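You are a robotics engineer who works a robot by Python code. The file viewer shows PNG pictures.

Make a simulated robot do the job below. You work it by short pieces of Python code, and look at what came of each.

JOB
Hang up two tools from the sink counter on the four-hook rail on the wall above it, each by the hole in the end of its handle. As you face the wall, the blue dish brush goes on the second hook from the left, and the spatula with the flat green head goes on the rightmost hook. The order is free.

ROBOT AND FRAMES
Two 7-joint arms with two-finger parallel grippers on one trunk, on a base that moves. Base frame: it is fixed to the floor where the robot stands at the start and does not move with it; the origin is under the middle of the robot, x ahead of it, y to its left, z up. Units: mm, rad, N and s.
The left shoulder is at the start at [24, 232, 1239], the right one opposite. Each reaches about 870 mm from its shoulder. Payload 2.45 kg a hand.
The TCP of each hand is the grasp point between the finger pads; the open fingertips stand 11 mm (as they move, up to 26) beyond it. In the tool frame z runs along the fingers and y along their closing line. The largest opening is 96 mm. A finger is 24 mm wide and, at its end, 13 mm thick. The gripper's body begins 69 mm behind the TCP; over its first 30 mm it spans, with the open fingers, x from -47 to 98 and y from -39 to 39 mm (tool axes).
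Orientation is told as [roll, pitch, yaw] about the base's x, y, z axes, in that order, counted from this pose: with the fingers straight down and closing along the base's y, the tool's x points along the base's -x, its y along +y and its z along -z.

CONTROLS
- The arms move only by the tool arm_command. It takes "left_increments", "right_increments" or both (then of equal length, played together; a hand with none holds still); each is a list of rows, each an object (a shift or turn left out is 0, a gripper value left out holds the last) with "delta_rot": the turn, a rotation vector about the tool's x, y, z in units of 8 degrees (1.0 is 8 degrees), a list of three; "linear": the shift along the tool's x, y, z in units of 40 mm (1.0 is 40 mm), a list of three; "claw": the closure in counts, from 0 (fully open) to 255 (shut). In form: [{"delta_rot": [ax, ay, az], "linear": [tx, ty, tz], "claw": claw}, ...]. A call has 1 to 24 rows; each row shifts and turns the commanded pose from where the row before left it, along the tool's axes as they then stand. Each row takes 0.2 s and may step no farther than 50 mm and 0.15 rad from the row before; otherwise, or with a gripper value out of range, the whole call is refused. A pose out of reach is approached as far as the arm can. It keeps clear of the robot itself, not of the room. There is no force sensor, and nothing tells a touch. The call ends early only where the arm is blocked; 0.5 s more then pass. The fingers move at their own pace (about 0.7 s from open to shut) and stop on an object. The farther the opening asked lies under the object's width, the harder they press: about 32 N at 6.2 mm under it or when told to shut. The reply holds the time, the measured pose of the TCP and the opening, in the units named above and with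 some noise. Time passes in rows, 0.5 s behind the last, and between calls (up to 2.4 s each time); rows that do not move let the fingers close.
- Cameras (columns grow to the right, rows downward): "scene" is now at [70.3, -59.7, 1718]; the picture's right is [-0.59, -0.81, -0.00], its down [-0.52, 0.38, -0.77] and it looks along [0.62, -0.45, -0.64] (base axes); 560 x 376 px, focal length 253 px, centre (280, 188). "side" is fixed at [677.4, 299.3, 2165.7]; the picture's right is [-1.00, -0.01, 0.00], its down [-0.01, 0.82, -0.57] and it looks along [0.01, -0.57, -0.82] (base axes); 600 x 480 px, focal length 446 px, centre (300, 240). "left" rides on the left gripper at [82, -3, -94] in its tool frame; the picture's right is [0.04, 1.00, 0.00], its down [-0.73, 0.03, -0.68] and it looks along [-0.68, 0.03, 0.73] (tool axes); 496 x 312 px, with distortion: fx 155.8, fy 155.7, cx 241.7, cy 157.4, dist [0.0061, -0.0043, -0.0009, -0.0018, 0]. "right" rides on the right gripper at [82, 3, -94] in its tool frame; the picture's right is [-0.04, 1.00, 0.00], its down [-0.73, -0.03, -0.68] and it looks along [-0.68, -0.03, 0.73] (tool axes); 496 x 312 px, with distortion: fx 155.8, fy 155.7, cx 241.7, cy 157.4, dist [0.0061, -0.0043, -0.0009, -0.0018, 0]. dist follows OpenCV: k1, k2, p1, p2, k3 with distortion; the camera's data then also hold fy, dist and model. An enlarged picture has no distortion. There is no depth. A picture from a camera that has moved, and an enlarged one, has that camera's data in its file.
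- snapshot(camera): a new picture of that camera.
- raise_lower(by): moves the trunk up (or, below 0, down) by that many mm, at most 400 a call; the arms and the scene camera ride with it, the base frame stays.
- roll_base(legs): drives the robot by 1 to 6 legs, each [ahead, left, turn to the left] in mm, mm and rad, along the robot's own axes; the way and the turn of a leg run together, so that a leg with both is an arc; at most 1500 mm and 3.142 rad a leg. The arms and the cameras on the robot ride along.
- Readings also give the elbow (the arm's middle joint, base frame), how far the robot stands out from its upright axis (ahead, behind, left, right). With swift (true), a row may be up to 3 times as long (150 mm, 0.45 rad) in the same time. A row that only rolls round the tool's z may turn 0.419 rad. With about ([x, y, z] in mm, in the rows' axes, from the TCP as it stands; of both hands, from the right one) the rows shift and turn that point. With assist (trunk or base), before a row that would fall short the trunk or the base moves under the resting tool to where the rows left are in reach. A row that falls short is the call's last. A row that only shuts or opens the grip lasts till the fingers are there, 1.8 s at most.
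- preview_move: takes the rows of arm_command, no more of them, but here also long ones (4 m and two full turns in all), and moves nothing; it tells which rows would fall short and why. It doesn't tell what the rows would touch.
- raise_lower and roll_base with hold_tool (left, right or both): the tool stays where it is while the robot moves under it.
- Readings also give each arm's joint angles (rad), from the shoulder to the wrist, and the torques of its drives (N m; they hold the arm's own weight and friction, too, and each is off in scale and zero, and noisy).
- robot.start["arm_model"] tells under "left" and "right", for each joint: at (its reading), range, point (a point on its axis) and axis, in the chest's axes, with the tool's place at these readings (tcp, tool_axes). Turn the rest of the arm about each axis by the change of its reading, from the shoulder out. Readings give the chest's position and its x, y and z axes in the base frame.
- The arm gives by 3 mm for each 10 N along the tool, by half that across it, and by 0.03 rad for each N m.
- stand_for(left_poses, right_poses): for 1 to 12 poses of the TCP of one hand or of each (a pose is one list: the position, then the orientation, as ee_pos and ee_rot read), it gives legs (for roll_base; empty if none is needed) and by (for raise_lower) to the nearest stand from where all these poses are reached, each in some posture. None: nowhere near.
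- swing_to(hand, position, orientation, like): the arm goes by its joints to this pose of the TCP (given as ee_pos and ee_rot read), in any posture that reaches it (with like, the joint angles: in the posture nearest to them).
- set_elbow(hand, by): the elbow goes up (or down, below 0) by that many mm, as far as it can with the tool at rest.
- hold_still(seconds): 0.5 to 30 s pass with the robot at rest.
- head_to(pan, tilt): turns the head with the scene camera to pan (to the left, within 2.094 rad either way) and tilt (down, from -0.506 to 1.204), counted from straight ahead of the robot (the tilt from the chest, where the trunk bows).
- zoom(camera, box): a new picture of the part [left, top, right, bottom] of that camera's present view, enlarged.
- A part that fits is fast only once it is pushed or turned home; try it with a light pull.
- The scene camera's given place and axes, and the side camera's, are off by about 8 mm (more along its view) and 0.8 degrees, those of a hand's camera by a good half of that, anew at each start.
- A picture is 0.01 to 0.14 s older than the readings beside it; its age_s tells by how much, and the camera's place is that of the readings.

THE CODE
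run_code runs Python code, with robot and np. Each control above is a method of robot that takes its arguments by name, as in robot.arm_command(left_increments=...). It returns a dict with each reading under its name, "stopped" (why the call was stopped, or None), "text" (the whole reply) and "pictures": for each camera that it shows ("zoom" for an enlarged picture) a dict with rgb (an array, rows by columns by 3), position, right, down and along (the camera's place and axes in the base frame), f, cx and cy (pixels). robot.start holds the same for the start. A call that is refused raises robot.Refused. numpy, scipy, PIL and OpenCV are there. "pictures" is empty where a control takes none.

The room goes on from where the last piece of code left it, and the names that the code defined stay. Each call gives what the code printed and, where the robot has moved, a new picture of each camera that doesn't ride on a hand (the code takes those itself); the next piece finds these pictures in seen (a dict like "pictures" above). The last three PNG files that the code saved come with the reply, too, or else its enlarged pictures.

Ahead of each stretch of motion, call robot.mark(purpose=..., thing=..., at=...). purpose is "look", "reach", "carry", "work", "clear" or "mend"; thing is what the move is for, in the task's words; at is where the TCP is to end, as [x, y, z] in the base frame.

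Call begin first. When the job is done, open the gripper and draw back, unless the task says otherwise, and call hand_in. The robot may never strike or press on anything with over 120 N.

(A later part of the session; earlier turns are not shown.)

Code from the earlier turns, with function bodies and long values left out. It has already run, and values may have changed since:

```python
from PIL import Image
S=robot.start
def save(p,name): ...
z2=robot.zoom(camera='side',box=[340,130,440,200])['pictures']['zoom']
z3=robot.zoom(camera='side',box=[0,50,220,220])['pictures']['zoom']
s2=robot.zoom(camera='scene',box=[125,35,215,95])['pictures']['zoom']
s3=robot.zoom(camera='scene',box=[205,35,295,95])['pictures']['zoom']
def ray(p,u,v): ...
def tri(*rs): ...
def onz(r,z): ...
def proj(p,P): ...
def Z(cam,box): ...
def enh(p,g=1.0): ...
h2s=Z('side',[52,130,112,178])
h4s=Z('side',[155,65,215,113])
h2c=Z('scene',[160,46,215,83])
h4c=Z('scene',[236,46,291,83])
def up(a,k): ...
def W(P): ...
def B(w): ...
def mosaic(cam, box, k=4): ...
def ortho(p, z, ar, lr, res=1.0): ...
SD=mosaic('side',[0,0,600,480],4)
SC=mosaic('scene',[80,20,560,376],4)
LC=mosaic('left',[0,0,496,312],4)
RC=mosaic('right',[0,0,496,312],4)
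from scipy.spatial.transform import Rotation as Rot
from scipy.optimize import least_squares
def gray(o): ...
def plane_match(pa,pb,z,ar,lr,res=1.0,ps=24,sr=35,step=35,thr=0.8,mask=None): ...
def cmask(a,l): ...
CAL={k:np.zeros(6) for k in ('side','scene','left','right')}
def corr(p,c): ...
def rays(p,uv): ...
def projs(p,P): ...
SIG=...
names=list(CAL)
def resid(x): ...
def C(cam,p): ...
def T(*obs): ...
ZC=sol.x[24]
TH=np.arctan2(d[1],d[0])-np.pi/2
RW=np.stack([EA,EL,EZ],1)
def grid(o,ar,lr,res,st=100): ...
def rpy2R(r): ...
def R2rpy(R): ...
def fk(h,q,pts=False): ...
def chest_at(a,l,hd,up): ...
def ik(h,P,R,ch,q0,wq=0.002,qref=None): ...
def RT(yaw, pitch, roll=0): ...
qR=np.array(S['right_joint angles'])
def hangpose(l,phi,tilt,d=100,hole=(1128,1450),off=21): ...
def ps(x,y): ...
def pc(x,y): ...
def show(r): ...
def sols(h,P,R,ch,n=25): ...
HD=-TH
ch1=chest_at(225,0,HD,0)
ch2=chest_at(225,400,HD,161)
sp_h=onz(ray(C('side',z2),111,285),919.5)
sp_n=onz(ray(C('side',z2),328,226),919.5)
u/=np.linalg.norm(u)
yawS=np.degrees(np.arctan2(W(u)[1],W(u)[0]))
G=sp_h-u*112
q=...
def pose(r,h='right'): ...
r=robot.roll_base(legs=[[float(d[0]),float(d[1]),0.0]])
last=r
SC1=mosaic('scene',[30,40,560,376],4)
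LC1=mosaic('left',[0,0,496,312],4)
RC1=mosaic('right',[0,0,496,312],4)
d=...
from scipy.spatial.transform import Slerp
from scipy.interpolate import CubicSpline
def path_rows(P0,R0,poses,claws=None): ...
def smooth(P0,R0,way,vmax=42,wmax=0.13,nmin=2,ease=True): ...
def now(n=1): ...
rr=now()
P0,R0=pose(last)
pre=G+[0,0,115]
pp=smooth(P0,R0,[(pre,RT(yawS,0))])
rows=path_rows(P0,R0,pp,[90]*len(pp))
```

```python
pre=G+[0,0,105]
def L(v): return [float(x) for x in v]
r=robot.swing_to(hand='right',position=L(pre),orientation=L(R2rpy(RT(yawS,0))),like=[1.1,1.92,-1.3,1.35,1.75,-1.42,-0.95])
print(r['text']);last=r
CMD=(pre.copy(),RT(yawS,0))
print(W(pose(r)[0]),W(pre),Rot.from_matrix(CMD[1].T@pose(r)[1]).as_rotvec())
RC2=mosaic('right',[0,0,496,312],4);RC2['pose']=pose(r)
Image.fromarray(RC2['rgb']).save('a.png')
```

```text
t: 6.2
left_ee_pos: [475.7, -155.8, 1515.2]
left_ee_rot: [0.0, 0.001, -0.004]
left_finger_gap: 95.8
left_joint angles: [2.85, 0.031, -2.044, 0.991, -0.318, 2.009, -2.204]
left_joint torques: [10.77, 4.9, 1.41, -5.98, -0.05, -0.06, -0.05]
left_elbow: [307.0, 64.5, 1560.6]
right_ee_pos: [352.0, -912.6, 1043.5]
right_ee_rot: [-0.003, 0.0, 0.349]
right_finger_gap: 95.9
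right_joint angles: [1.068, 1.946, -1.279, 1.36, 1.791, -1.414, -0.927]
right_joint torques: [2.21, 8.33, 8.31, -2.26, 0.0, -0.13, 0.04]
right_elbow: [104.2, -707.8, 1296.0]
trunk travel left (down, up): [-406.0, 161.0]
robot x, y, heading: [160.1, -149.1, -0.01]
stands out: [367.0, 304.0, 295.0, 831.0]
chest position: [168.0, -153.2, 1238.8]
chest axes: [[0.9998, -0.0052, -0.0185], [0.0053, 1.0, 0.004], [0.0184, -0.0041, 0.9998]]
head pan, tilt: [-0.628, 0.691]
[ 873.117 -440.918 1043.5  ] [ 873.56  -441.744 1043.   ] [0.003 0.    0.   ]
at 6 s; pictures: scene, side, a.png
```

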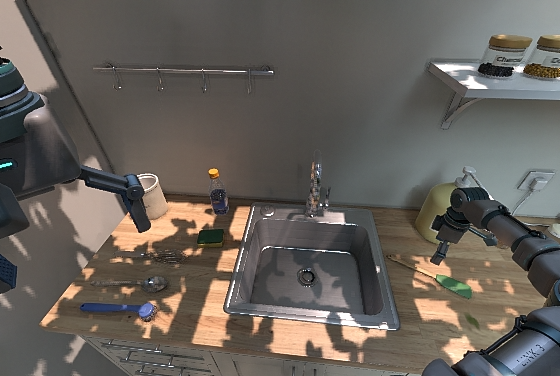

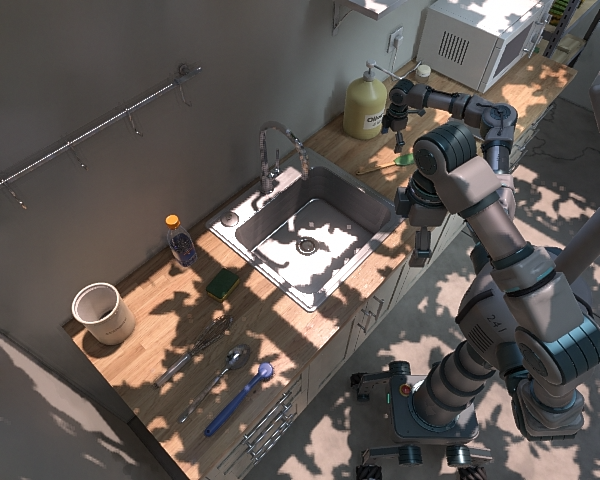

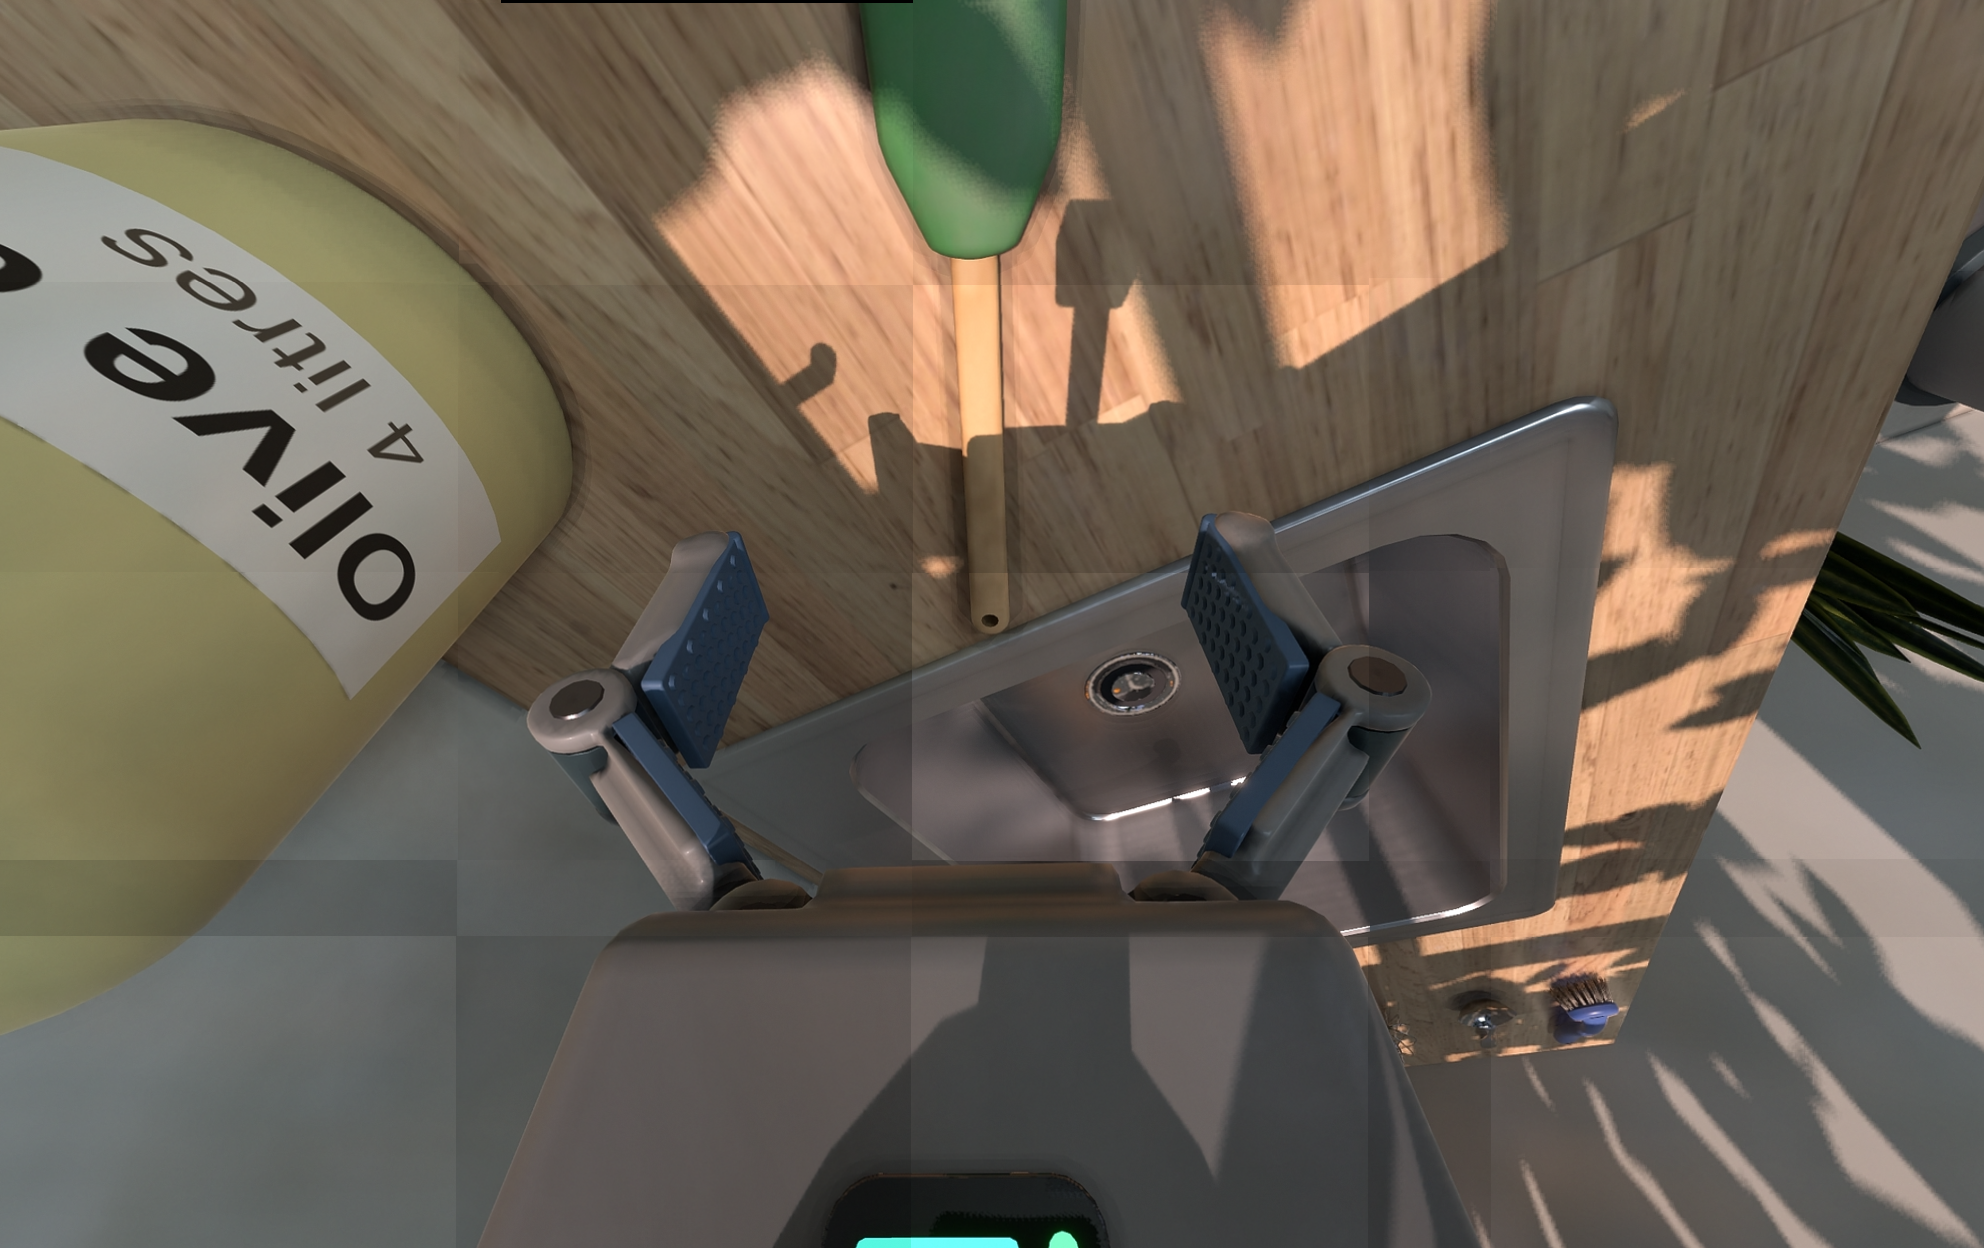

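```python
fa=Z('right',[140,125,222,197]);fb=Z('right',[270,122,352,194]);hz=Z('right',[222,138,272,170])
k=2
Image.fromarray(np.hstack([up(enh(fa,0.7),k),up(enh(fb,0.7),k)])).save('a.png');Image.fromarray(up(hz['rgb'],2)).save('b.png')
SC2=mosaic('scene',[30,40,560,376],4)
```

```text
at 6 s; pictures: a.png, b.png
```

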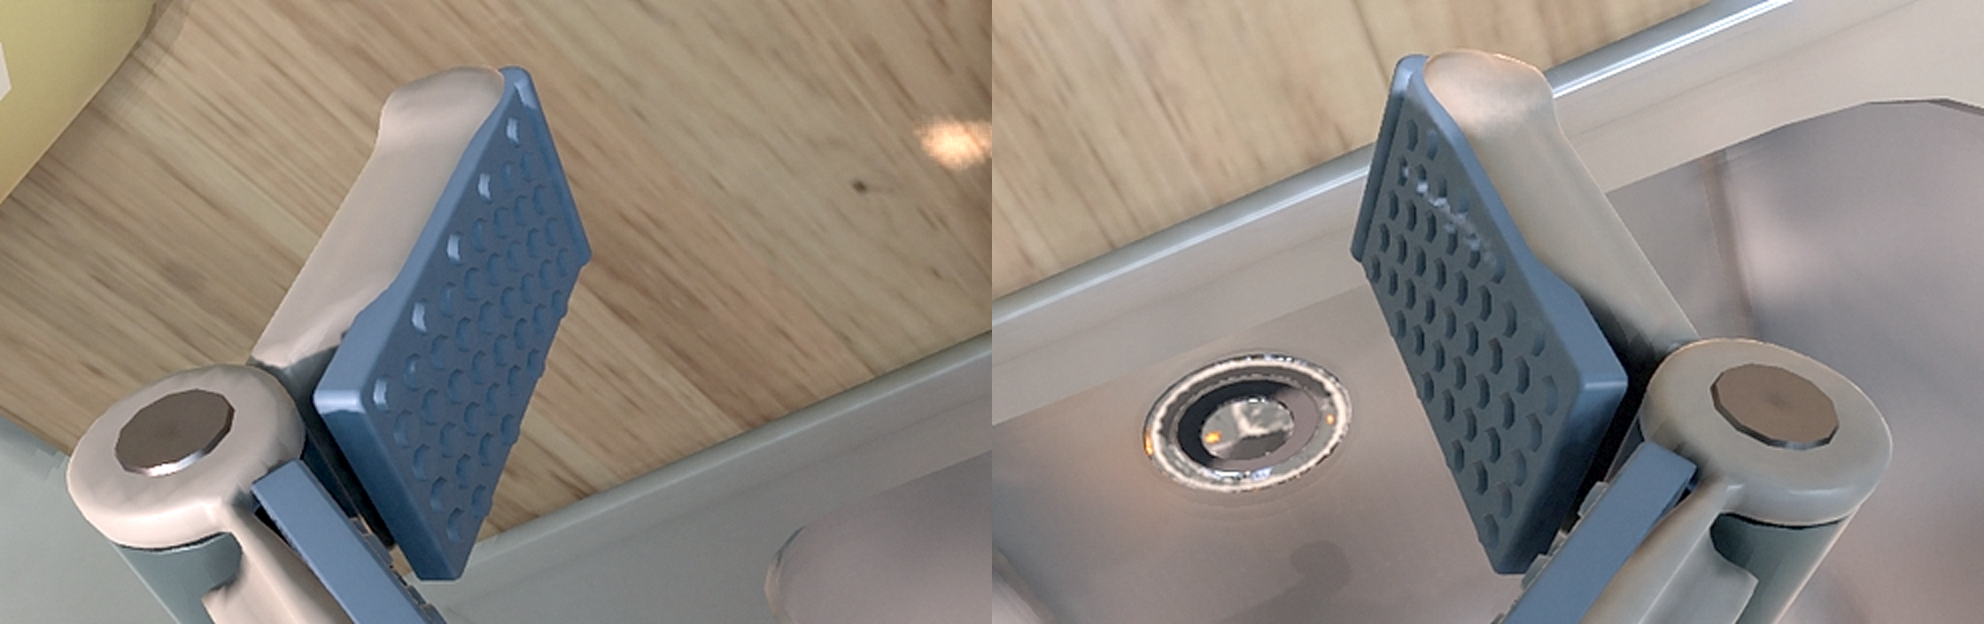

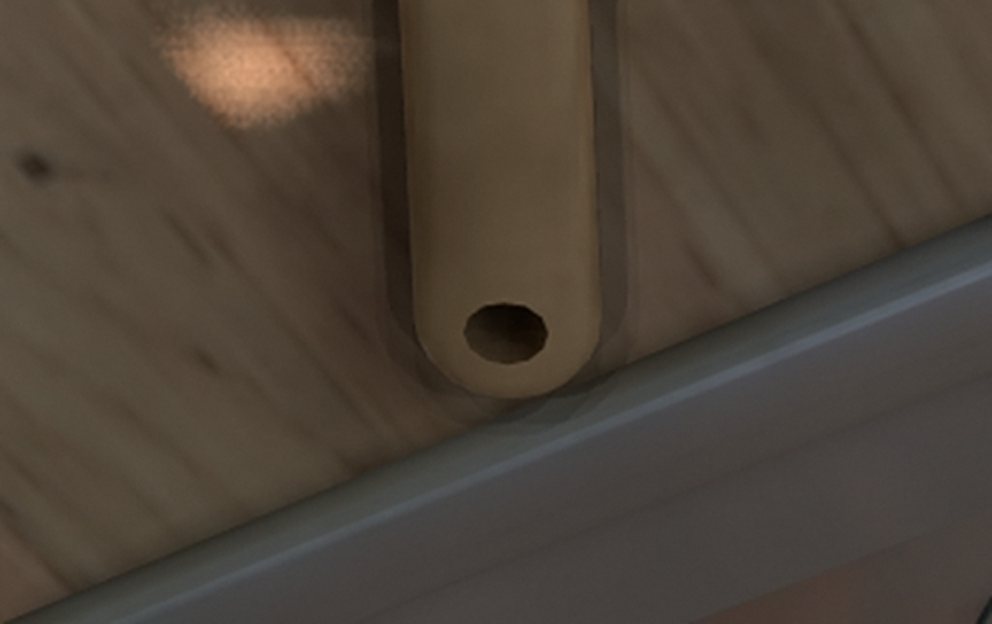

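```python
def Rcam(p):
    R=np.stack([p['right'],p['down'],p['along']],1);u,_,vt=np.linalg.svd(R);return u@vt
# nominal mount of the right camera in the tool frame
Pt,Rt_=RC2['pose']
MOUNT_R=Rt_.T@Rcam(RC2);MOUNT_P=Rt_.T@(RC2['position']-Pt);print(MOUNT_P,MOUNT_R.T)
def intool(p):
    q=dict(p);q['position']=MOUNT_P;q['right'],q['down'],q['along']=MOUNT_R.T;return q
PIC={'SD':('side',SD),'SC':('scene',SC),'LC':('left',LC),'RC':('right',RC),'SC1':('scene',SC1),'LC1':('left',LC1),'RC1':('right',RC1),'RC2':('right',RC2),'SC2':('scene',SC2)}
DP={k:np.zeros(6) for k in PIC}
def CP(k,p=None,cal=None,dp=None):
    cam,pic=PIC[k];cal=CAL if cal is None else cal;dp=DP if dp is None else dp
    return corr(pic if p is None else p,cal[cam]+dp[k])
MP={}
def cmask2(a,l):
    if not cmask(a,l) and not(-385<l<-335 and 620<a<1150): return False
    if l<-780: return False
    P=B([a,l,919.5])-sp_h;s=-P@u
    if -35<s<300 and np.linalg.norm(P+s*u)<(35 if s<130 else 60): return False
    return True
def addmatch(a,b,ar=(520,1280),lr=(-900,820),nmax=60,**kw):
    kw.setdefault('step',28);kw.setdefault('sr',12);kw.setdefault('mask',cmask2)
    ms=plane_match(CP(a),CP(b),ZC,ar,lr,**kw)
    if len(ms)<3: print(a,b,'none');return
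    d=np.array([W(m[3]-m[2]) for m in ms]);med=np.median(d,0)
    ms=[m for m,x in zip(ms,d) if np.linalg.norm(x-med)<5]
    if len(ms)>nmax: ms=[ms[i] for i in np.linspace(0,len(ms)-1,nmax).astype(int)]
    MP[a,b]=(np.array([m[0] for m in ms]),np.array([m[1] for m in ms]));print(a,b,len(ms),med)
for b in ('SC','LC','RC','SC1','LC1','RC1','SC2'): addmatch('SD',b)
addmatch('SC','LC');addmatch('SC1','LC1');addmatch('SC1','RC1')
for a in ('SD','SC2','SC1'): addmatch(a,'RC2',ar=(560,1200),lr=(-750,-250),step=14,ps=20,thr=0.7)
FP=[(fa,522,69,'tn',-1),(fa,591,255,'tf',-1),(fa,360,405,'bn',-1),(fa,460,579,'bf',-1),(fa,176,429,'pv',-1),
    (fb,1401-992,59,'tn',1),(fb,1351-992,252,'tf',1),(fb,1581-992,383,'bn',1),(fb,1496-992,574,'bf',1),(fb,1776-992,405,'pv',1)]
OFF=[[('SD',z3,8,365),('SC',s2,159,110)],[('SD',h2s,165,124),('SC',h2c,277,71)],[('SD',z3,344,170),('SC',s3,122,118)],
     [('SD',h4s,352,363),('SC',h4c,267,241)],[('SD',h4s,465,44),('SC',h4c,475,112),('LC',LC,147,1089)]]
g=np.array([11,11,-22,48.5,13,57,-30.]);GS=np.array([1.5,0.8,10,0.7,3,10,10])
def BA(verbose=True):
    global ZC,g
    keys=[k for k in PIC if k!='SD'];PS=np.array([.5,.5,.5,.002,.002,.002])
    g0=np.array([11,11,-22,48.5,13,57,-30.])
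    def unpack(x):
        cal={n:x[6*i:6*i+6] for i,n in enumerate(names)};dp={k:x[32+6*i:38+6*i] for i,k in enumerate(keys)};dp['SD']=np.zeros(6)
        return cal,x[24],x[25:32],dp
    def f(x):
        cal,z,g,dp=unpack(x);P={k:CP(k,None,cal,dp) for k in PIC};r=[]
        for (a,b),(ua,ub) in MP.items():
            da=rays(P[a],ua);A=P[a]['position']+da*((z-P[a]['position'][2])/da[:,2])[:,None]
            db=rays(P[b],ub);Bq=P[b]['position']+db*((z-P[b]['position'][2])/db[:,2])[:,None]
            sa=np.linalg.norm(A-P[a]['position'],axis=1)/P[a]['f']/abs(da[:,2]);sb=np.linalg.norm(A-P[b]['position'],axis=1)/P[b]['f']/abs(db[:,2])
            r.append(((A-Bq)[:,:2]/(0.4*np.hypot(sa,sb))[:,None]).ravel())
        for obs in OFF:
            pp=[CP(k,p,cal,dp) for k,p,_,_ in obs];X,_=tri(*[ray(p,o[2],o[3]) for p,o in zip(pp,obs)])
            for p,o in zip(pp,obs): r.append((proj(p,X)-o[2:])/p['f']/0.001)
        for p,x_,y_,kind,s in FP:
            q=corr(intool(p),cal['right'])
            X={'tn':[g[0],s*47.95,g[1]],'tf':[-g[0],s*47.95,g[1]],'bn':[g[0],s*g[3],g[2]],'bf':[-g[0],s*g[3],g[2]],'pv':[g[4],s*g[5],g[6]]}[kind]
            r.append((proj(q,X)-np.array([x_,y_])/2)/2.0)
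        r=np.concatenate(r);r=np.sign(r)*np.sqrt(4*np.log1p(r**2/4))
        return np.concatenate([r]+[cal[n]/SIG[n] for n in names]+[dp[k]/PS for k in keys]+[(g-g0)/GS])
    x0=np.concatenate([CAL[n] for n in names]+[[ZC],g]+[DP[k] for k in keys])
    xs=np.concatenate([SIG[n] for n in names]+[[3],GS]+[PS]*len(keys))
    s=least_squares(f,x0,x_scale=xs,max_nfev=25);sd=np.sqrt(np.diag(np.linalg.inv(s.jac.T@s.jac)))
    cal,ZC,g,dp=unpack(s.x);CAL.update(cal);DP.update(dp)
    for i,n in enumerate(names): print(n,CAL[n][:3],np.degrees(CAL[n][3:]),'+-',sd[6*i:6*i+3],np.degrees(sd[6*i+3:6*i+6]))
    print('z',ZC,sd[24],'g',g,'rms',np.sqrt(np.mean(s.fun**2)))
    for k in keys: print(k,DP[k][:3],np.degrees(DP[k][3:]))
    return s
s=BA()
```

```text
[ 82.334   2.441 -92.708] [[-0.042  0.999 -0.001]
 [-0.732 -0.031 -0.681]
 [-0.68  -0.028  0.732]]
SD SC 60 [0.019 0.017 0.   ]
SD LC 60 [-0.097  0.131  0.   ]
SD RC 11 [0.241 0.957 0.   ]
SD SC1 60 [-0.589  0.059  0.   ]
SD LC1 60 [-2.291 -1.076  0.   ]
SD RC1 39 [ 1.267 -5.233  0.   ]
SD SC2 60 [-0.953  0.757  0.   ]
SC LC 60 [-0.098 -0.077  0.   ]
SC1 LC1 60 [-1.87  -1.147  0.   ]
SC1 RC1 45 [ 2.017 -5.164  0.   ]
SD RC2 52 [0.093 6.619 0.   ]
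SC2 RC2 60 [3.157 4.08  0.   ]
SC1 RC2 26 [1.667 5.363 0.   ]
side [-2.155  1.364  1.173] [-0.296  0.275  0.248] +- [1.381 1.395 2.005] [0.046 0.046 0.056]
scene [-3.725  2.996 27.18 ] [ 0.584 -0.026  0.295] +- [0.87  0.903 1.162] [0.072 0.084 0.079]
left [-0.27  -4.756  1.774] [ 0.119  0.163 -0.213] +- [0.962 0.993 1.123] [0.085 0.093 0.091]
right [ 0.506  2.917 -4.677] [-0.024 -0.251  0.219] +- [0.238 0.567 0.754] [0.077 0.087 0.069]
z 908.59481389992 0.9606480579895068 g [ 11.636  10.687 -31.458  49.084  12.53   60.846 -34.777] rms 0.668536928179788
SC [ 0.063 -0.159  0.071] [ 0.011 -0.001  0.017]
LC [ 0.028 -0.307 -0.488] [0.038 0.    0.006]
RC [-0.33  -0.293  0.24 ] [-0.018 -0.016  0.097]
SC1 [-0.299  0.149 -0.15 ] [ 0.015 -0.012 -0.013]
LC1 [-0.039  0.117  0.516] [-0.019  0.026 -0.04 ]
RC1 [ 0.618  0.323 -0.079] [-0.053  0.02   0.03 ]
RC2 [-0.22   0.093 -0.444] [ 0.081 -0.05  -0.01 ]
SC2 [0.179 0.057 0.218] [0.01  0.012 0.014]
at 6 s; pictures: none, as the robot has not moved
```

```python
ms=[]
def mount_of(p,P,R): return R.T@(p['position']-P),R.T@Rcam(p)
ms.append(mount_of(RC,*pose(S)));ms.append(mount_of(RC2,*RC2['pose']))
ms.append(mount_of(RC1,np.array([503.0,-547.0,997.7]),rpy2R([0.003,0.001,-0.006])))
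for m in ms: print(m[0],m[1].T.ravel())
print('left',mount_of(LC,*pose(S,'left'))[0],mount_of(LC1,np.array([476.9,-157.8,1516.3]),rpy2R([0.002,0.001,-0.004]))[0])
MOUNT_P=np.array([82,2.9,-93.8]);MOUNT_R=Rot.from_matrix([m[1] for m in ms]).mean().as_matrix()
def tcp_from_cam(p):
    R=Rcam(p)@MOUNT_R.T;return p['position']-R@MOUNT_P,R
print(tcp_from_cam(RC2)[0],pre)
s=BA()
hc=(506/2,333/2)
obs=[ray(CP('RC2',hz),*hc),ray(CP('SD',z2),111.5,284.5),ray(CP('SC1'),1380+184.5/3,760+312/3)]
X,e=tri(*obs);print('hole top',W(X),e);sp_h=X
q=CP('RC2',hz)
for n,uv in dict(hl=(464,333),hr=(548,334),ht=(506,303),hb=(506,364),end=(510,398),wl=(413,300),wr=(600,300),wl2=(401,5),wr2=(589,5)).items():
    print(n,RT(yawS,0).T@(onz(ray(q,uv[0]/2,uv[1]/2),X[2])-X))
obs=[ray(CP('RC2'),976,259),ray(CP('SD',z2),327,225),ray(CP('SC1'),1380+737/3,760+560/3)]
print('neck',*[W(v) if i==0 else v for i,v in enumerate(tri(*obs))])
for uv in ((952,262),(999,262),(962,440),(1004,440)): print(RT(yawS,0).T@(onz(ray(CP('RC2'),*uv),X[2]-2)-X))
```

```text
[ 81.29    1.813 -94.036] [-0.039  0.999 -0.    -0.731 -0.029 -0.681 -0.681 -0.026  0.732]
[ 82.334   2.441 -92.708] [-0.042  0.999 -0.001 -0.732 -0.031 -0.681 -0.68  -0.028  0.732]
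[ 81.111   2.994 -93.31 ] [-0.04   0.999 -0.001 -0.734 -0.03  -0.678 -0.678 -0.026  0.735]
left [ 81.122  -4.513 -94.139] [ 83.08   -3.245 -93.324]
[ 351.975 -913.24  1042.494] [ 351.775 -913.51  1043.   ]
side [-2.019  1.366  1.842] [-0.296  0.273  0.246] +- [1.381 1.395 2.006] [0.046 0.046 0.056]
scene [-3.191  3.434 27.711] [ 0.585 -0.028  0.293] +- [0.871 0.903 1.163] [0.072 0.084 0.079]
left [-0.717 -5.341  2.135] [ 0.12   0.164 -0.215] +- [0.962 0.993 1.124] [0.085 0.093 0.091]
right [-0.108  2.214 -4.232] [-0.018 -0.253  0.23 ] +- [0.238 0.566 0.755] [0.077 0.087 0.069]
z 907.7353584171917 0.9609360516205012 g [ 11.641  10.549 -31.653  49.074  12.497  60.845 -34.982] rms 0.6690777504613237
SC [ 0.065 -0.152  0.049] [ 0.01  -0.001  0.017]
LC [ 0.023 -0.328 -0.497] [0.039 0.001 0.007]
RC [-0.298 -0.252  0.263] [-0.021 -0.01   0.088]
SC1 [-0.294  0.148 -0.139] [ 0.016 -0.013 -0.013]
LC1 [-0.052  0.115  0.53 ] [-0.02   0.025 -0.042]
RC1 [ 0.633  0.382 -0.029] [-0.059  0.022  0.019]
RC2 [-0.204  0.027 -0.525] [ 0.083 -0.048 -0.023]
SC2 [0.178 0.057 0.232] [0.011 0.012 0.014]
hole top [ 924.7   -336.587  919.369] [0.2349380182662419, 0.18568140572798844, 0.38835083759565375]
hl [ 0.428 -3.983  0.   ]
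hr [-0.076  4.281  0.   ]
ht [4.184 0.239 0.   ]
hb [-3.906  0.057  0.   ]
end [-8.564  0.354  0.   ]
wl [ 4.982 -8.814  0.   ]
wr [4.162 9.404 0.   ]
wl2 [40.233 -8.362  0.   ]
wr2 [39.467  8.469  0.   ]
neck [ 854.44 -471.8   918.79] [0.30431336023578565, 0.500104585039102, 0.43833738348381845]
[151.739  -8.481   2.   ]
[151.037   6.384   2.   ]
[91.713 -8.506  2.   ]
[90.97   7.521  2.   ]
at 6 s; pictures: none, as the robot has not moved
```

```python
RG=RT(yawS,0)@Rot.from_euler('z',-0.52,degrees=True).as_matrix()
G=sp_h+RT(yawS,0)@np.array([112,-0.7,0]);G[2]=935.5
def go(poses,claws=None,**kw):
    global CMD,last
    rows=path_rows(CMD[0],CMD[1],poses,claws)
    r=robot.arm_command(right_increments=rows,**kw);last=r
    CMD=(np.array(poses[-1][0]),np.array(poses[-1][1]))
    p=robot.snapshot(camera='right')['pictures']['right'];Pc,Rc=tcp_from_cam(p)
    print('stopped',r['stopped'],'t',r['t'],'gap',r['right_finger_gap'],'q',r['right_joint angles'],'tq',r['right_joint torques'],'trunk',r['trunk travel left (down, up)'])
    print('cmd',W(CMD[0]),'read-cmd',W(pose(r)[0]-CMD[0]),'cam-cmd',W(Pc-CMD[0]),'rot(tool,deg)',np.degrees(Rot.from_matrix(CMD[1].T@Rc).as_rotvec()))
    return r
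pp=smooth(*CMD,[(G+[0,0,22],RG)],vmax=30)
r=go(pp,[150]*len(pp));print(r['text'])
RC3=mosaic('right',[0,0,496,312],4);Image.fromarray(RC3['rgb']).save('a.png')
```

```text
stopped None t 7.4 gap 39.4 q [1.047, 1.873, -1.489, 1.342, 1.838, -1.187, -0.935] tq [2.32, 9.62, 7.12, -2.07, -0.09, -0.02, 0.02] trunk [-406.0, 161.0]
cmd [ 872.944 -435.913  957.5  ] read-cmd [-0.456  0.762  0.5  ] cam-cmd [ 0.724 -0.636 -1.641] rot(tool,deg) [-0.148 -0.047  0.307]
t: 7.4
left_ee_pos: [475.8, -156.1, 1515.2]
left_ee_rot: [0.0, 0.001, -0.004]
left_finger_gap: 95.8
left_joint angles: [2.85, 0.031, -2.044, 0.991, -0.318, 2.009, -2.204]
left_joint torques: [11.17, 5.61, 1.19, -5.65, -0.04, -0.08, -0.05]
left_elbow: [307.0, 64.5, 1560.6]
right_ee_pos: [355.4, -907.9, 958.0]
right_ee_rot: [0.003, -0.002, 0.354]
right_finger_gap: 39.4
right_joint angles: [1.047, 1.873, -1.489, 1.342, 1.838, -1.187, -0.935]
right_joint torques: [2.32, 9.62, 7.12, -2.07, -0.09, -0.02, 0.02]
right_elbow: [122.4, -719.0, 1279.7]
right joints allow a turn about the tool's z of: [4.014, -1.92]
trunk travel left (down, up): [-406.0, 161.0]
robot x, y, heading: [160.1, -149.2, -0.01]
stands out: [367.0, 304.0, 295.0, 812.0]
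chest position: [168.2, -153.4, 1238.8]
chest axes: [[0.9998, -0.0052, -0.0186], [0.0053, 1.0, 0.0042], [0.0186, -0.0043, 0.9998]]
head pan, tilt: [-0.628, 0.691]
at 7 s; pictures: scene, side, a.png
```

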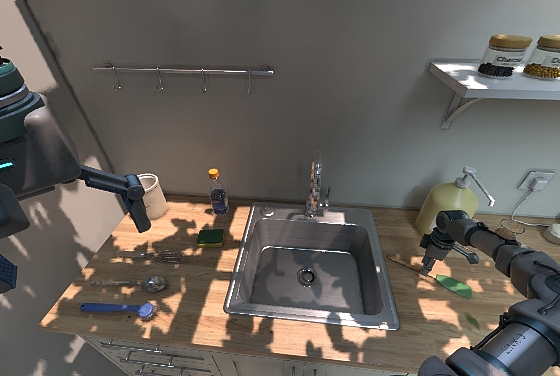

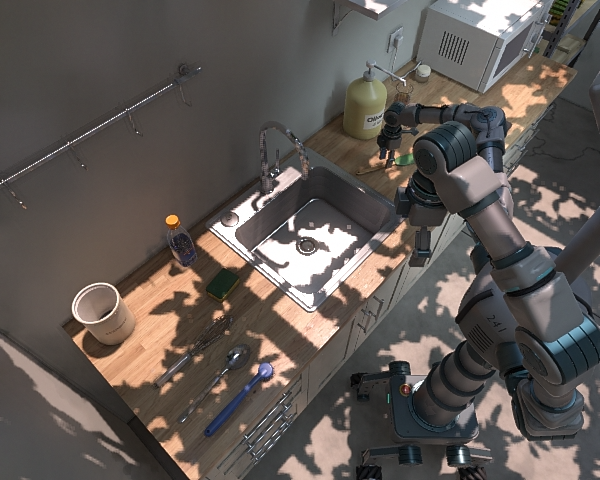

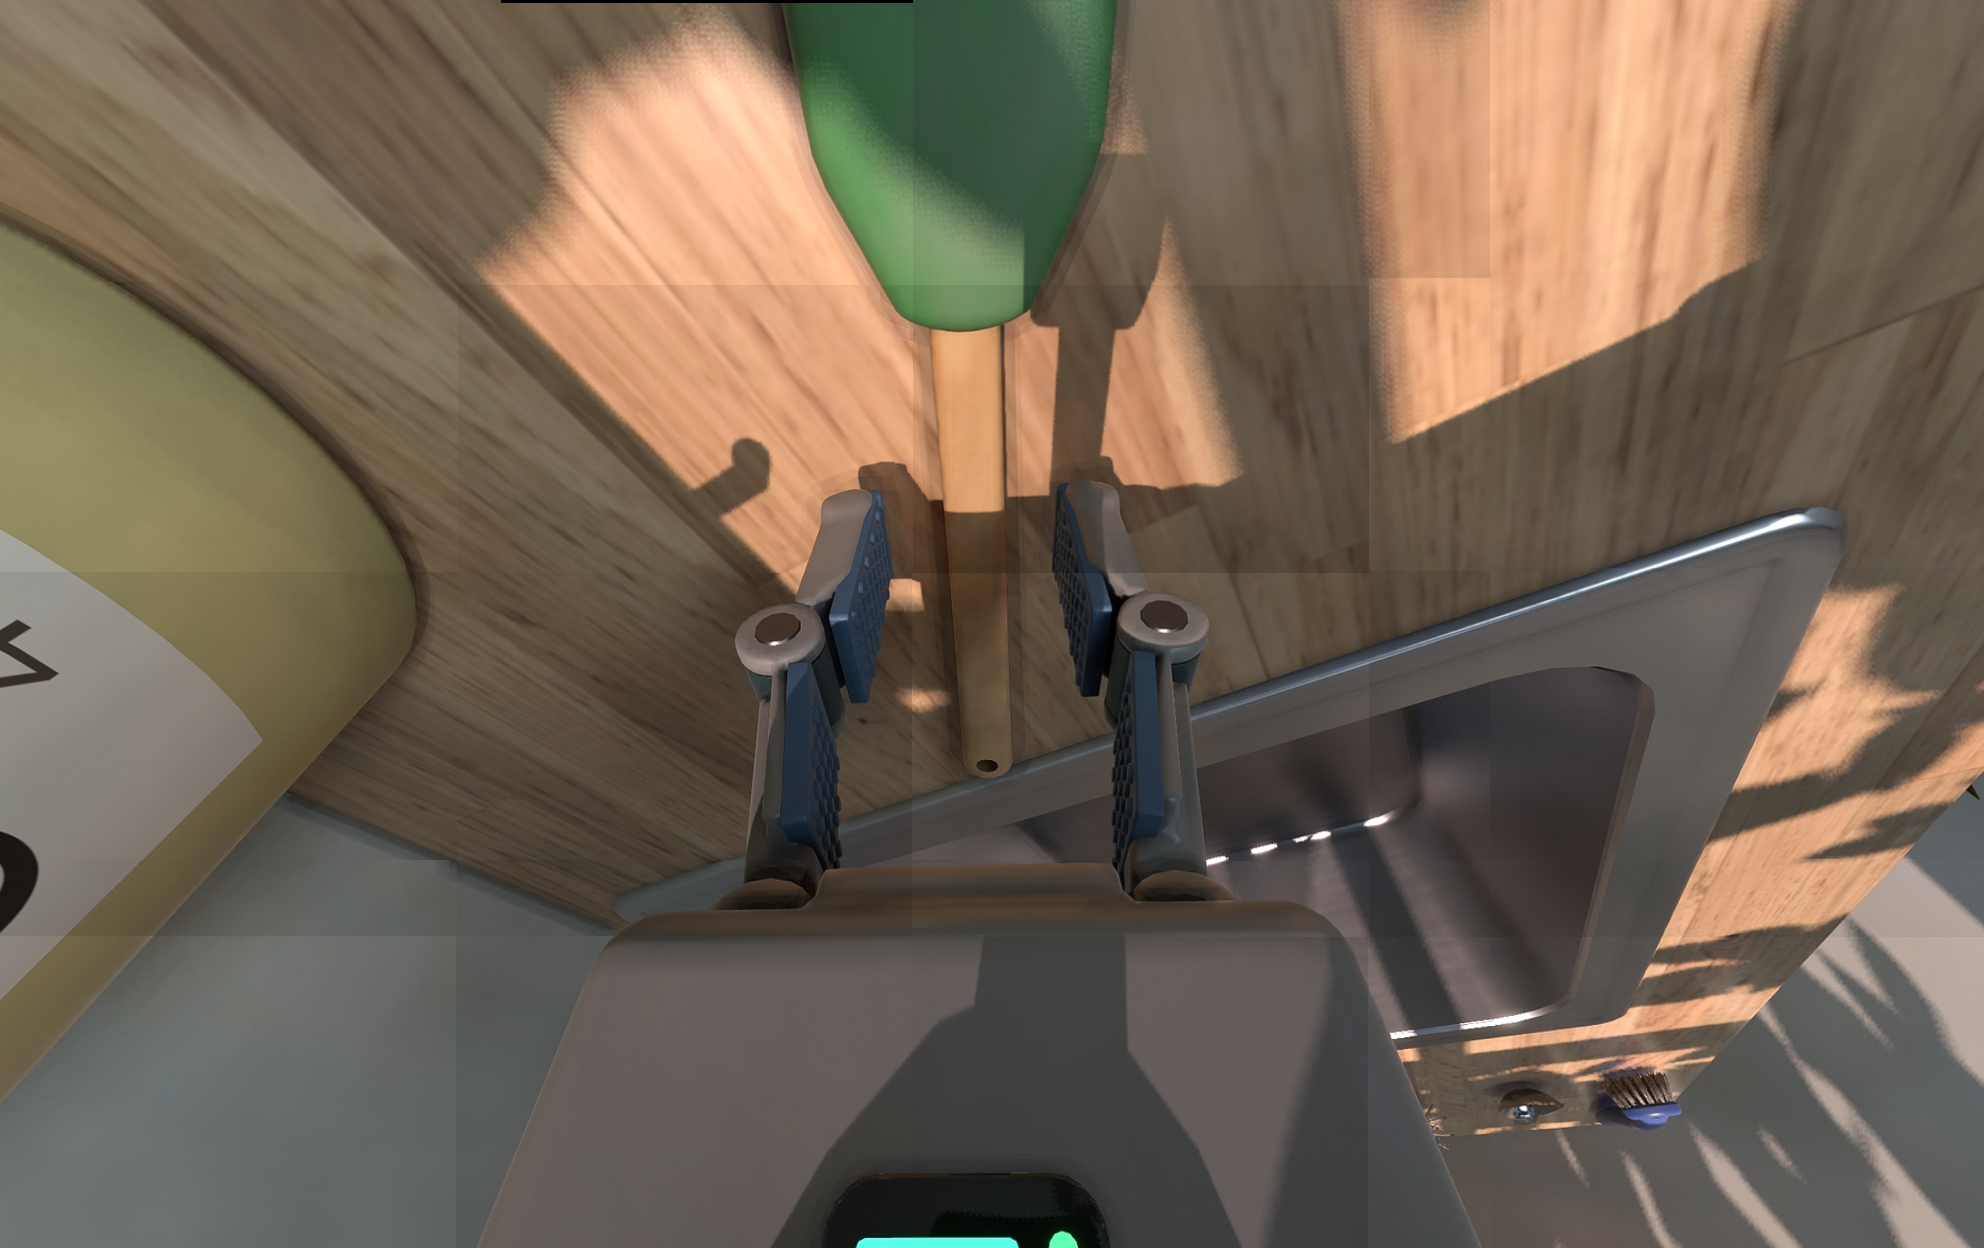

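```python
PIC['RC3']=('right',RC3);DP['RC3']=np.zeros(6)
for a in ('SD','SC2','RC2'): addmatch(a,'RC3',ar=(600,1150),lr=(-700,-280),step=12,ps=18,thr=0.7)
s=BA()
hz3=Z('right',[222,172,272,204]);Image.fromarray(up(hz3['rgb'],2)).save('a.png')
def ray_y(r,y): o,d=r;return o+d*(y-o[1])/d[1]
q=corr(intool(RC3),CAL['right'])
for uv,y in (((877,492),-19.7),((893,566),-19.7),((1059,485),19.7),((1052,558),19.7)): print(ray_y(ray(q,*uv),y))
print('true tcp est',W(tcp_from_cam(corr(RC3,DP['RC3']))[0]),W(tcp_from_cam(corr(RC2,DP['RC2']))[0]))
```

```text
SD RC3 56 [-0.946 -0.533  0.   ]
SC2 RC3 57 [-1.043 -0.873  0.   ]
RC2 RC3 60 [-0.845 -0.941  0.   ]
side [-2.742  0.49   0.926] [-0.334  0.292  0.255] +- [1.316 1.34  1.893] [0.043 0.042 0.051]
scene [-3.176  3.375 27.473] [ 0.582 -0.027  0.315] +- [0.845 0.882 1.133] [0.072 0.08  0.077]
left [-0.602 -5.21   1.97 ] [ 0.114  0.166 -0.197] +- [0.938 0.978 1.11 ] [0.085 0.091 0.089]
right [-0.037  2.174 -4.181] [-0.02  -0.283  0.248] +- [0.219 0.561 0.753] [0.068 0.078 0.063]
z 907.3977237298794 0.9191034287236071 g [ 11.634  10.59  -31.605  49.068  12.502  60.834 -34.933] rms 0.8270286883501187
SC [ 0.096 -0.153 -0.02 ] [ 0.007 -0.005  0.016]
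LC [ 0.05  -0.339 -0.532] [0.039 0.004 0.008]
RC [-0.262 -0.352  0.28 ] [-0.008  0.011  0.095]
SC1 [-0.323  0.146 -0.148] [ 0.018 -0.008 -0.012]
LC1 [-0.074  0.131  0.563] [-0.021  0.022 -0.04 ]
RC1 [0.551 0.273 0.015] [-0.062  0.031  0.015]
RC2 [-0.113 -0.285 -0.64 ] [ 0.08  -0.085  0.   ]
SC2 [0.178 0.06  0.308] [0.011 0.012 0.016]
RC3 [-0.079  0.509  0.065] [-0.006 -0.003 -0.012]
[ 14.384 -19.7    20.635]
[ -9.403 -19.7    25.702]
[13.46  19.7   22.003]
[-9.412 19.7   26.542]
true tcp est [ 873.956 -436.223  956.166] [ 873.393 -442.229 1042.654]
at 7 s; pictures: a.png
```

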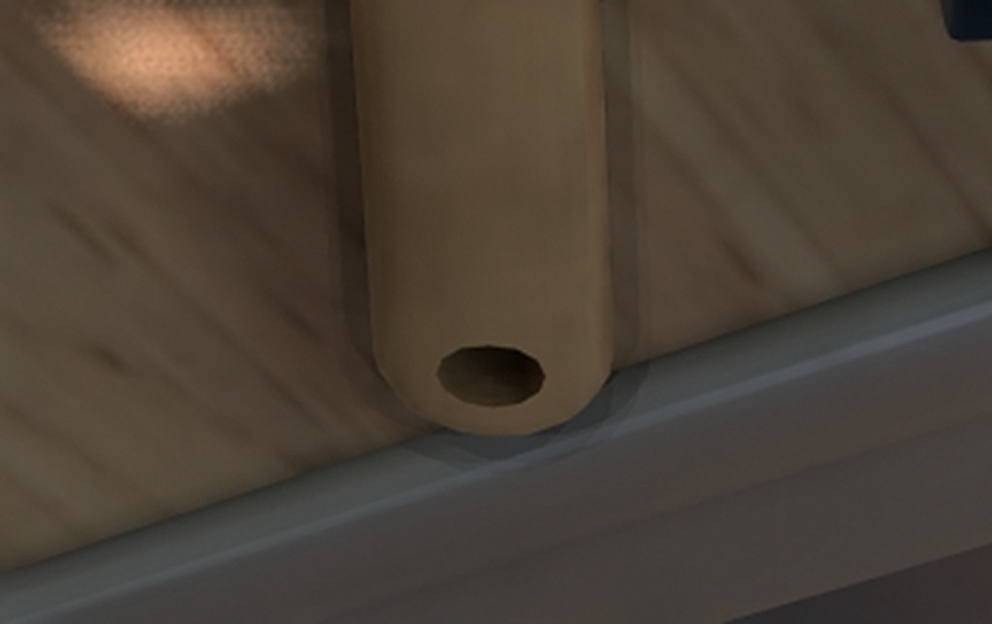

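```python
obs=[ray(CP('RC2',hz),*hc),ray(CP('RC3',hz3),491.5/2,376/2),ray(CP('SD',z2),111.5,284.5),ray(CP('SC1'),1380+184.5/3,760+312/3)]
X,e=tri(*obs);print('hole top',W(X),e,W(tri(*obs[:2])[0]));sp_h=X
Pt,Rt_=tcp_from_cam(corr(RC3,DP['RC3']))
print('hole in tool',Rt_.T@(X-Pt))
c=[]
for uv in ((931,335),(1003,333),(945,512),(1006,510)): 
    p=Rt_.T@(onz(ray(CP('RC3'),*uv),916)-Pt);c.append(p);print(p)
dy=(c[2][1]+c[3][1])/2;print(dy)
Gt=CMD[0]+CMD[1]@np.array([0,dy,0])+[0,0,-21]
mid=(CMD[0]+Gt)/2+[0,0,-3]
r=go([(mid,CMD[1]),(Gt,CMD[1]),(Gt,CMD[1])],[150,150,255])
RC4=mosaic('right',[180,0,320,230],6);Image.fromarray(RC4['rgb']).save('a.png')
```

```text
hole top [ 924.628 -336.684  919.107] [0.24462371508634342, 0.2826565115203412, 0.17915490952286783, 0.44043922083191617] [ 924.127 -337.373  919.684]
hole in tool [-111.653    1.239   37.164]
[39.819 -6.63  40.114]
[39.5    8.527 40.151]
[-3.542 -6.728 40.153]
[-3.702  8.997 40.191]
1.134530577870434
stopped None t 8.9 gap 16.1 q [1.038, 1.852, -1.536, 1.33, 1.855, -1.133, -0.951] tq [3.24, 9.78, 7.31, -2.55, -0.05, -0.14, 0.07] trunk [-406.0, 161.0]
cmd [ 871.936 -435.392  936.5  ] read-cmd [-0.017 -1.217 -1.4  ] cam-cmd [ 1.657 -1.059 -0.806] rot(tool,deg) [-0.147 -0.    -0.173]
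at 9 s; pictures: scene, side, a.png
```

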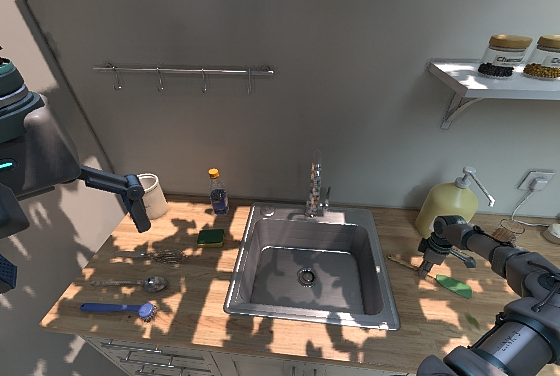

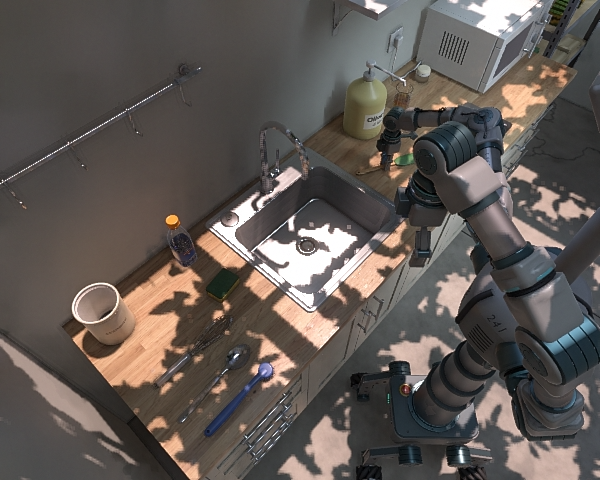

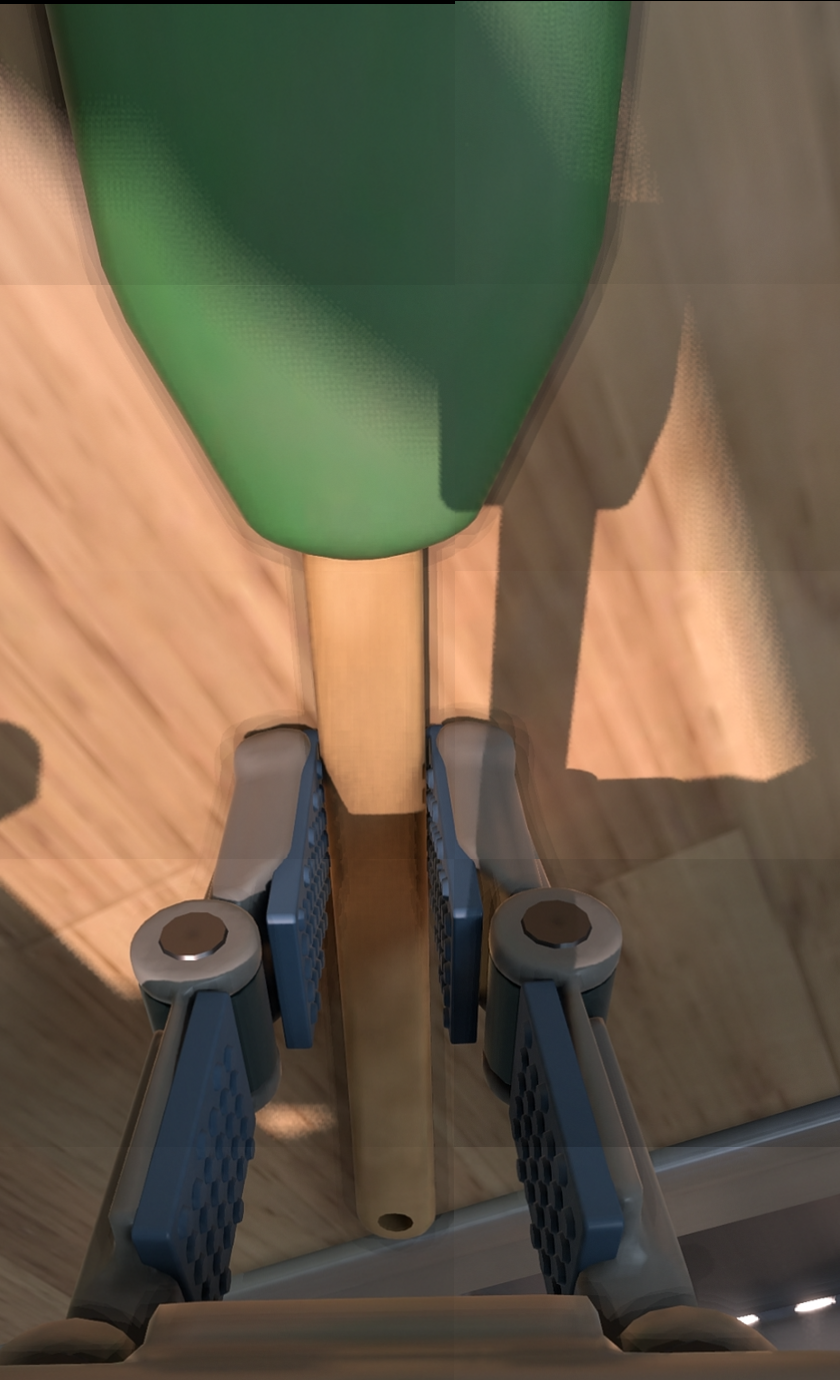

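```python
a=CP('SC');b=CP('SC2')
def sc0(u,v): return ray(a,(u-80)*4,(v-20)*4)
def sc2(u,v): return ray(b,(u-30)*4,(v-40)*4)
print('shelf back',W(tri(sc0(411,48),sc2(430,63))[0]),'front',W(tri(sc0(437,69),sc2(468,93))[0]),W(tri(sc0(437,69),ray(CP('SD'),377*4,17*4))[0]))
ch1=chest_at(222,-5,HD,0);ch2=chest_at(222,400,HD,161)
for phi in (12,18,25):
    print('phi',phi)
    for q3 in (-1.0,-1.4,-1.8,-2.2):
        r=ik('right',*hangpose(181,phi,0,d=112,hole=(1128,1455),off=21),ch2,np.array([1.9,1.1,q3,1,1.2,-1.6,0.3]),wq=0.003);print('  ',show(r))
P0,R0=CMD
way=[(P0+[0,0,70],R0),(B([900,-370,1130]),RT(38,8)),(B([935,-285,1245]),RT(8,17))]
pp=smooth(P0,R0,way,vmax=38);print(len(pp),[np.round(W(p[0])) for p in pp])
print(robot.preview_move(right_increments=path_rows(P0,R0,pp))['text'])
```

```text
shelf back [1176.277 -354.837 1509.614] front [ 986.155 -384.375 1487.286] [ 967.979 -375.347 1490.503]
phi 12
   q=[ 2.02  1.12 -1.27  0.79  1.11 -1.99  0.27] err=0.0,0.000 elbow=[ 710.  128. 1481.]
   q=[ 2.09  1.13 -1.4   0.79  1.18 -1.96  0.29] err=0.0,0.000 elbow=[ 707.  124. 1486.]
   q=[ 2.21  1.13 -1.64  0.79  1.32 -1.9   0.31] err=0.0,0.000 elbow=[ 701.  118. 1498.]
   q=[ 2.34  1.12 -1.9   0.79  1.46 -1.85  0.32] err=0.0,0.000 elbow=[ 695.  114. 1511.]
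phi 18
   q=[ 1.88  1.22 -1.12  1.01  1.09 -1.94  0.36] err=0.0,0.000 elbow=[ 705.  101. 1452.]
   q=[ 2.03  1.24 -1.37  1.01  1.2  -1.88  0.38] err=0.0,0.000 elbow=[ 699.   93. 1464.]
   q=[ 2.19  1.24 -1.62  1.01  1.3  -1.83  0.4 ] err=0.0,0.000 elbow=[ 693.   87. 1476.]
   q=[ 2.36  1.23 -1.88  1.01  1.4  -1.77  0.42] err=0.0,0.000 elbow=[ 687.   83. 1489.]
phi 25
   q=[ 1.79  1.33 -1.11  1.2   1.12 -1.81  0.45] err=0.0,0.000 elbow=[ 692.   71. 1433.]
   q=[ 1.97  1.34 -1.36  1.2   1.19 -1.77  0.47] err=0.0,0.000 elbow=[ 687.   65. 1444.]
   q=[ 2.16  1.35 -1.6   1.2   1.26 -1.73  0.48] err=0.0,0.000 elbow=[ 682.   61. 1455.]
   q=[ 2.35  1.34 -1.85  1.2   1.32 -1.68  0.5 ] err=0.0,0.000 elbow=[ 678.   57. 1466.]
11 [array([ 871., -437.,  959.]), array([ 871., -437.,  996.]), array([ 875., -429., 1031.]), array([ 881., -414., 1064.]), array([ 889., -395., 1095.]), array([ 898., -374., 1125.]), array([ 907., -353., 1153.]), array([ 916., -333., 1180.]), array([ 923., -313., 1207.]), array([ 931., -294., 1232.]), array([ 935., -285., 1245.])]
every row is in reach
at 9 s; pictures: scene, side
```

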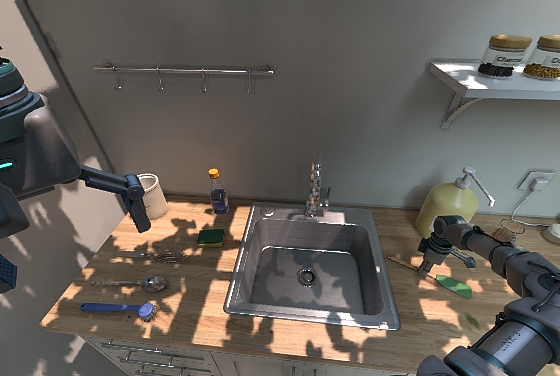

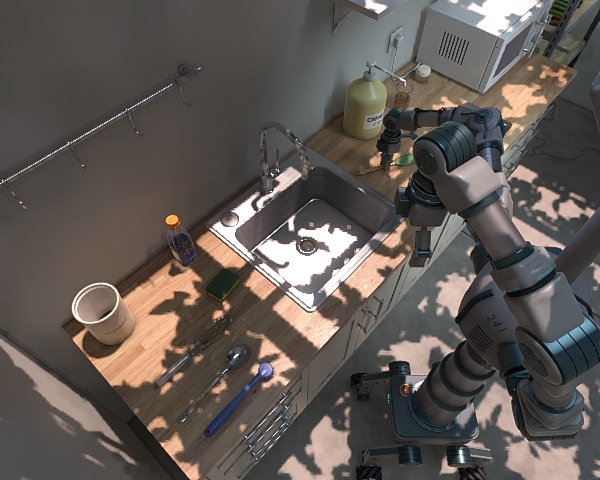

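```python
HP=hangpose(181,18,0,d=112,hole=(1128,1455))
robot.mark(purpose='carry',thing='spatula with the flat green head',at=L(HP[0]))
way=[(P0+[0,0,70],R0),(B([890,-365,1130]),RT(38,8)),(B([920,-268,1250]),RT(6,18))]
pp=smooth(P0,R0,way,vmax=38)
r=go(pp)
RC5=mosaic('right',[180,0,320,230],6);Image.fromarray(np.hstack([RC4['rgb'],RC5['rgb']])).save('a.png')
print(r['text'])
```

```text
stopped None t 11.8 gap 16.1 q [1.038, 1.621, -0.401, 1.539, 1.403, -1.915, 0.476] tq [6.99, 8.63, 7.49, 0.69, -0.1, 0.31, 0.12] trunk [-406.0, 161.0]
cmd [ 920. -268. 1250.] read-cmd [ 1.055 -0.032  0.7  ] cam-cmd [0.098 1.337 1.01 ] rot(tool,deg) [-0.088  0.009 -0.026]
t: 11.8
left_ee_pos: [475.9, -156.0, 1515.2]
left_ee_rot: [0.0, 0.001, -0.004]
left_finger_gap: 95.8
left_joint angles: [2.852, 0.035, -2.044, 1.002, -0.318, 2.002, -2.201]
left_joint torques: [11.28, 5.15, 1.53, -5.61, 0.01, -0.1, -0.01]
left_elbow: [304.6, 67.3, 1564.0]
right_ee_pos: [503.5, -816.5, 1250.7]
right_ee_rot: [0.002, -0.316, -0.629]
right_finger_gap: 16.1
right_joint angles: [1.038, 1.621, -0.401, 1.539, 1.403, -1.915, 0.476]
right_joint torques: [6.99, 8.63, 7.49, 0.69, -0.1, 0.31, 0.12]
right_elbow: [191.5, -723.9, 1267.6]
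right joints allow a turn about the tool's z of: [2.443, -3.491]
trunk travel left (down, up): [-406.0, 161.0]
robot x, y, heading: [160.1, -149.2, -0.01]
stands out: [371.0, 304.0, 296.0, 696.0]
chest position: [169.4, -153.4, 1238.9]
chest axes: [[0.9998, -0.0054, -0.0187], [0.0054, 1.0, 0.0037], [0.0186, -0.0038, 0.9998]]
head pan, tilt: [-0.628, 0.691]
at 12 s; pictures: scene, side, a.png
```

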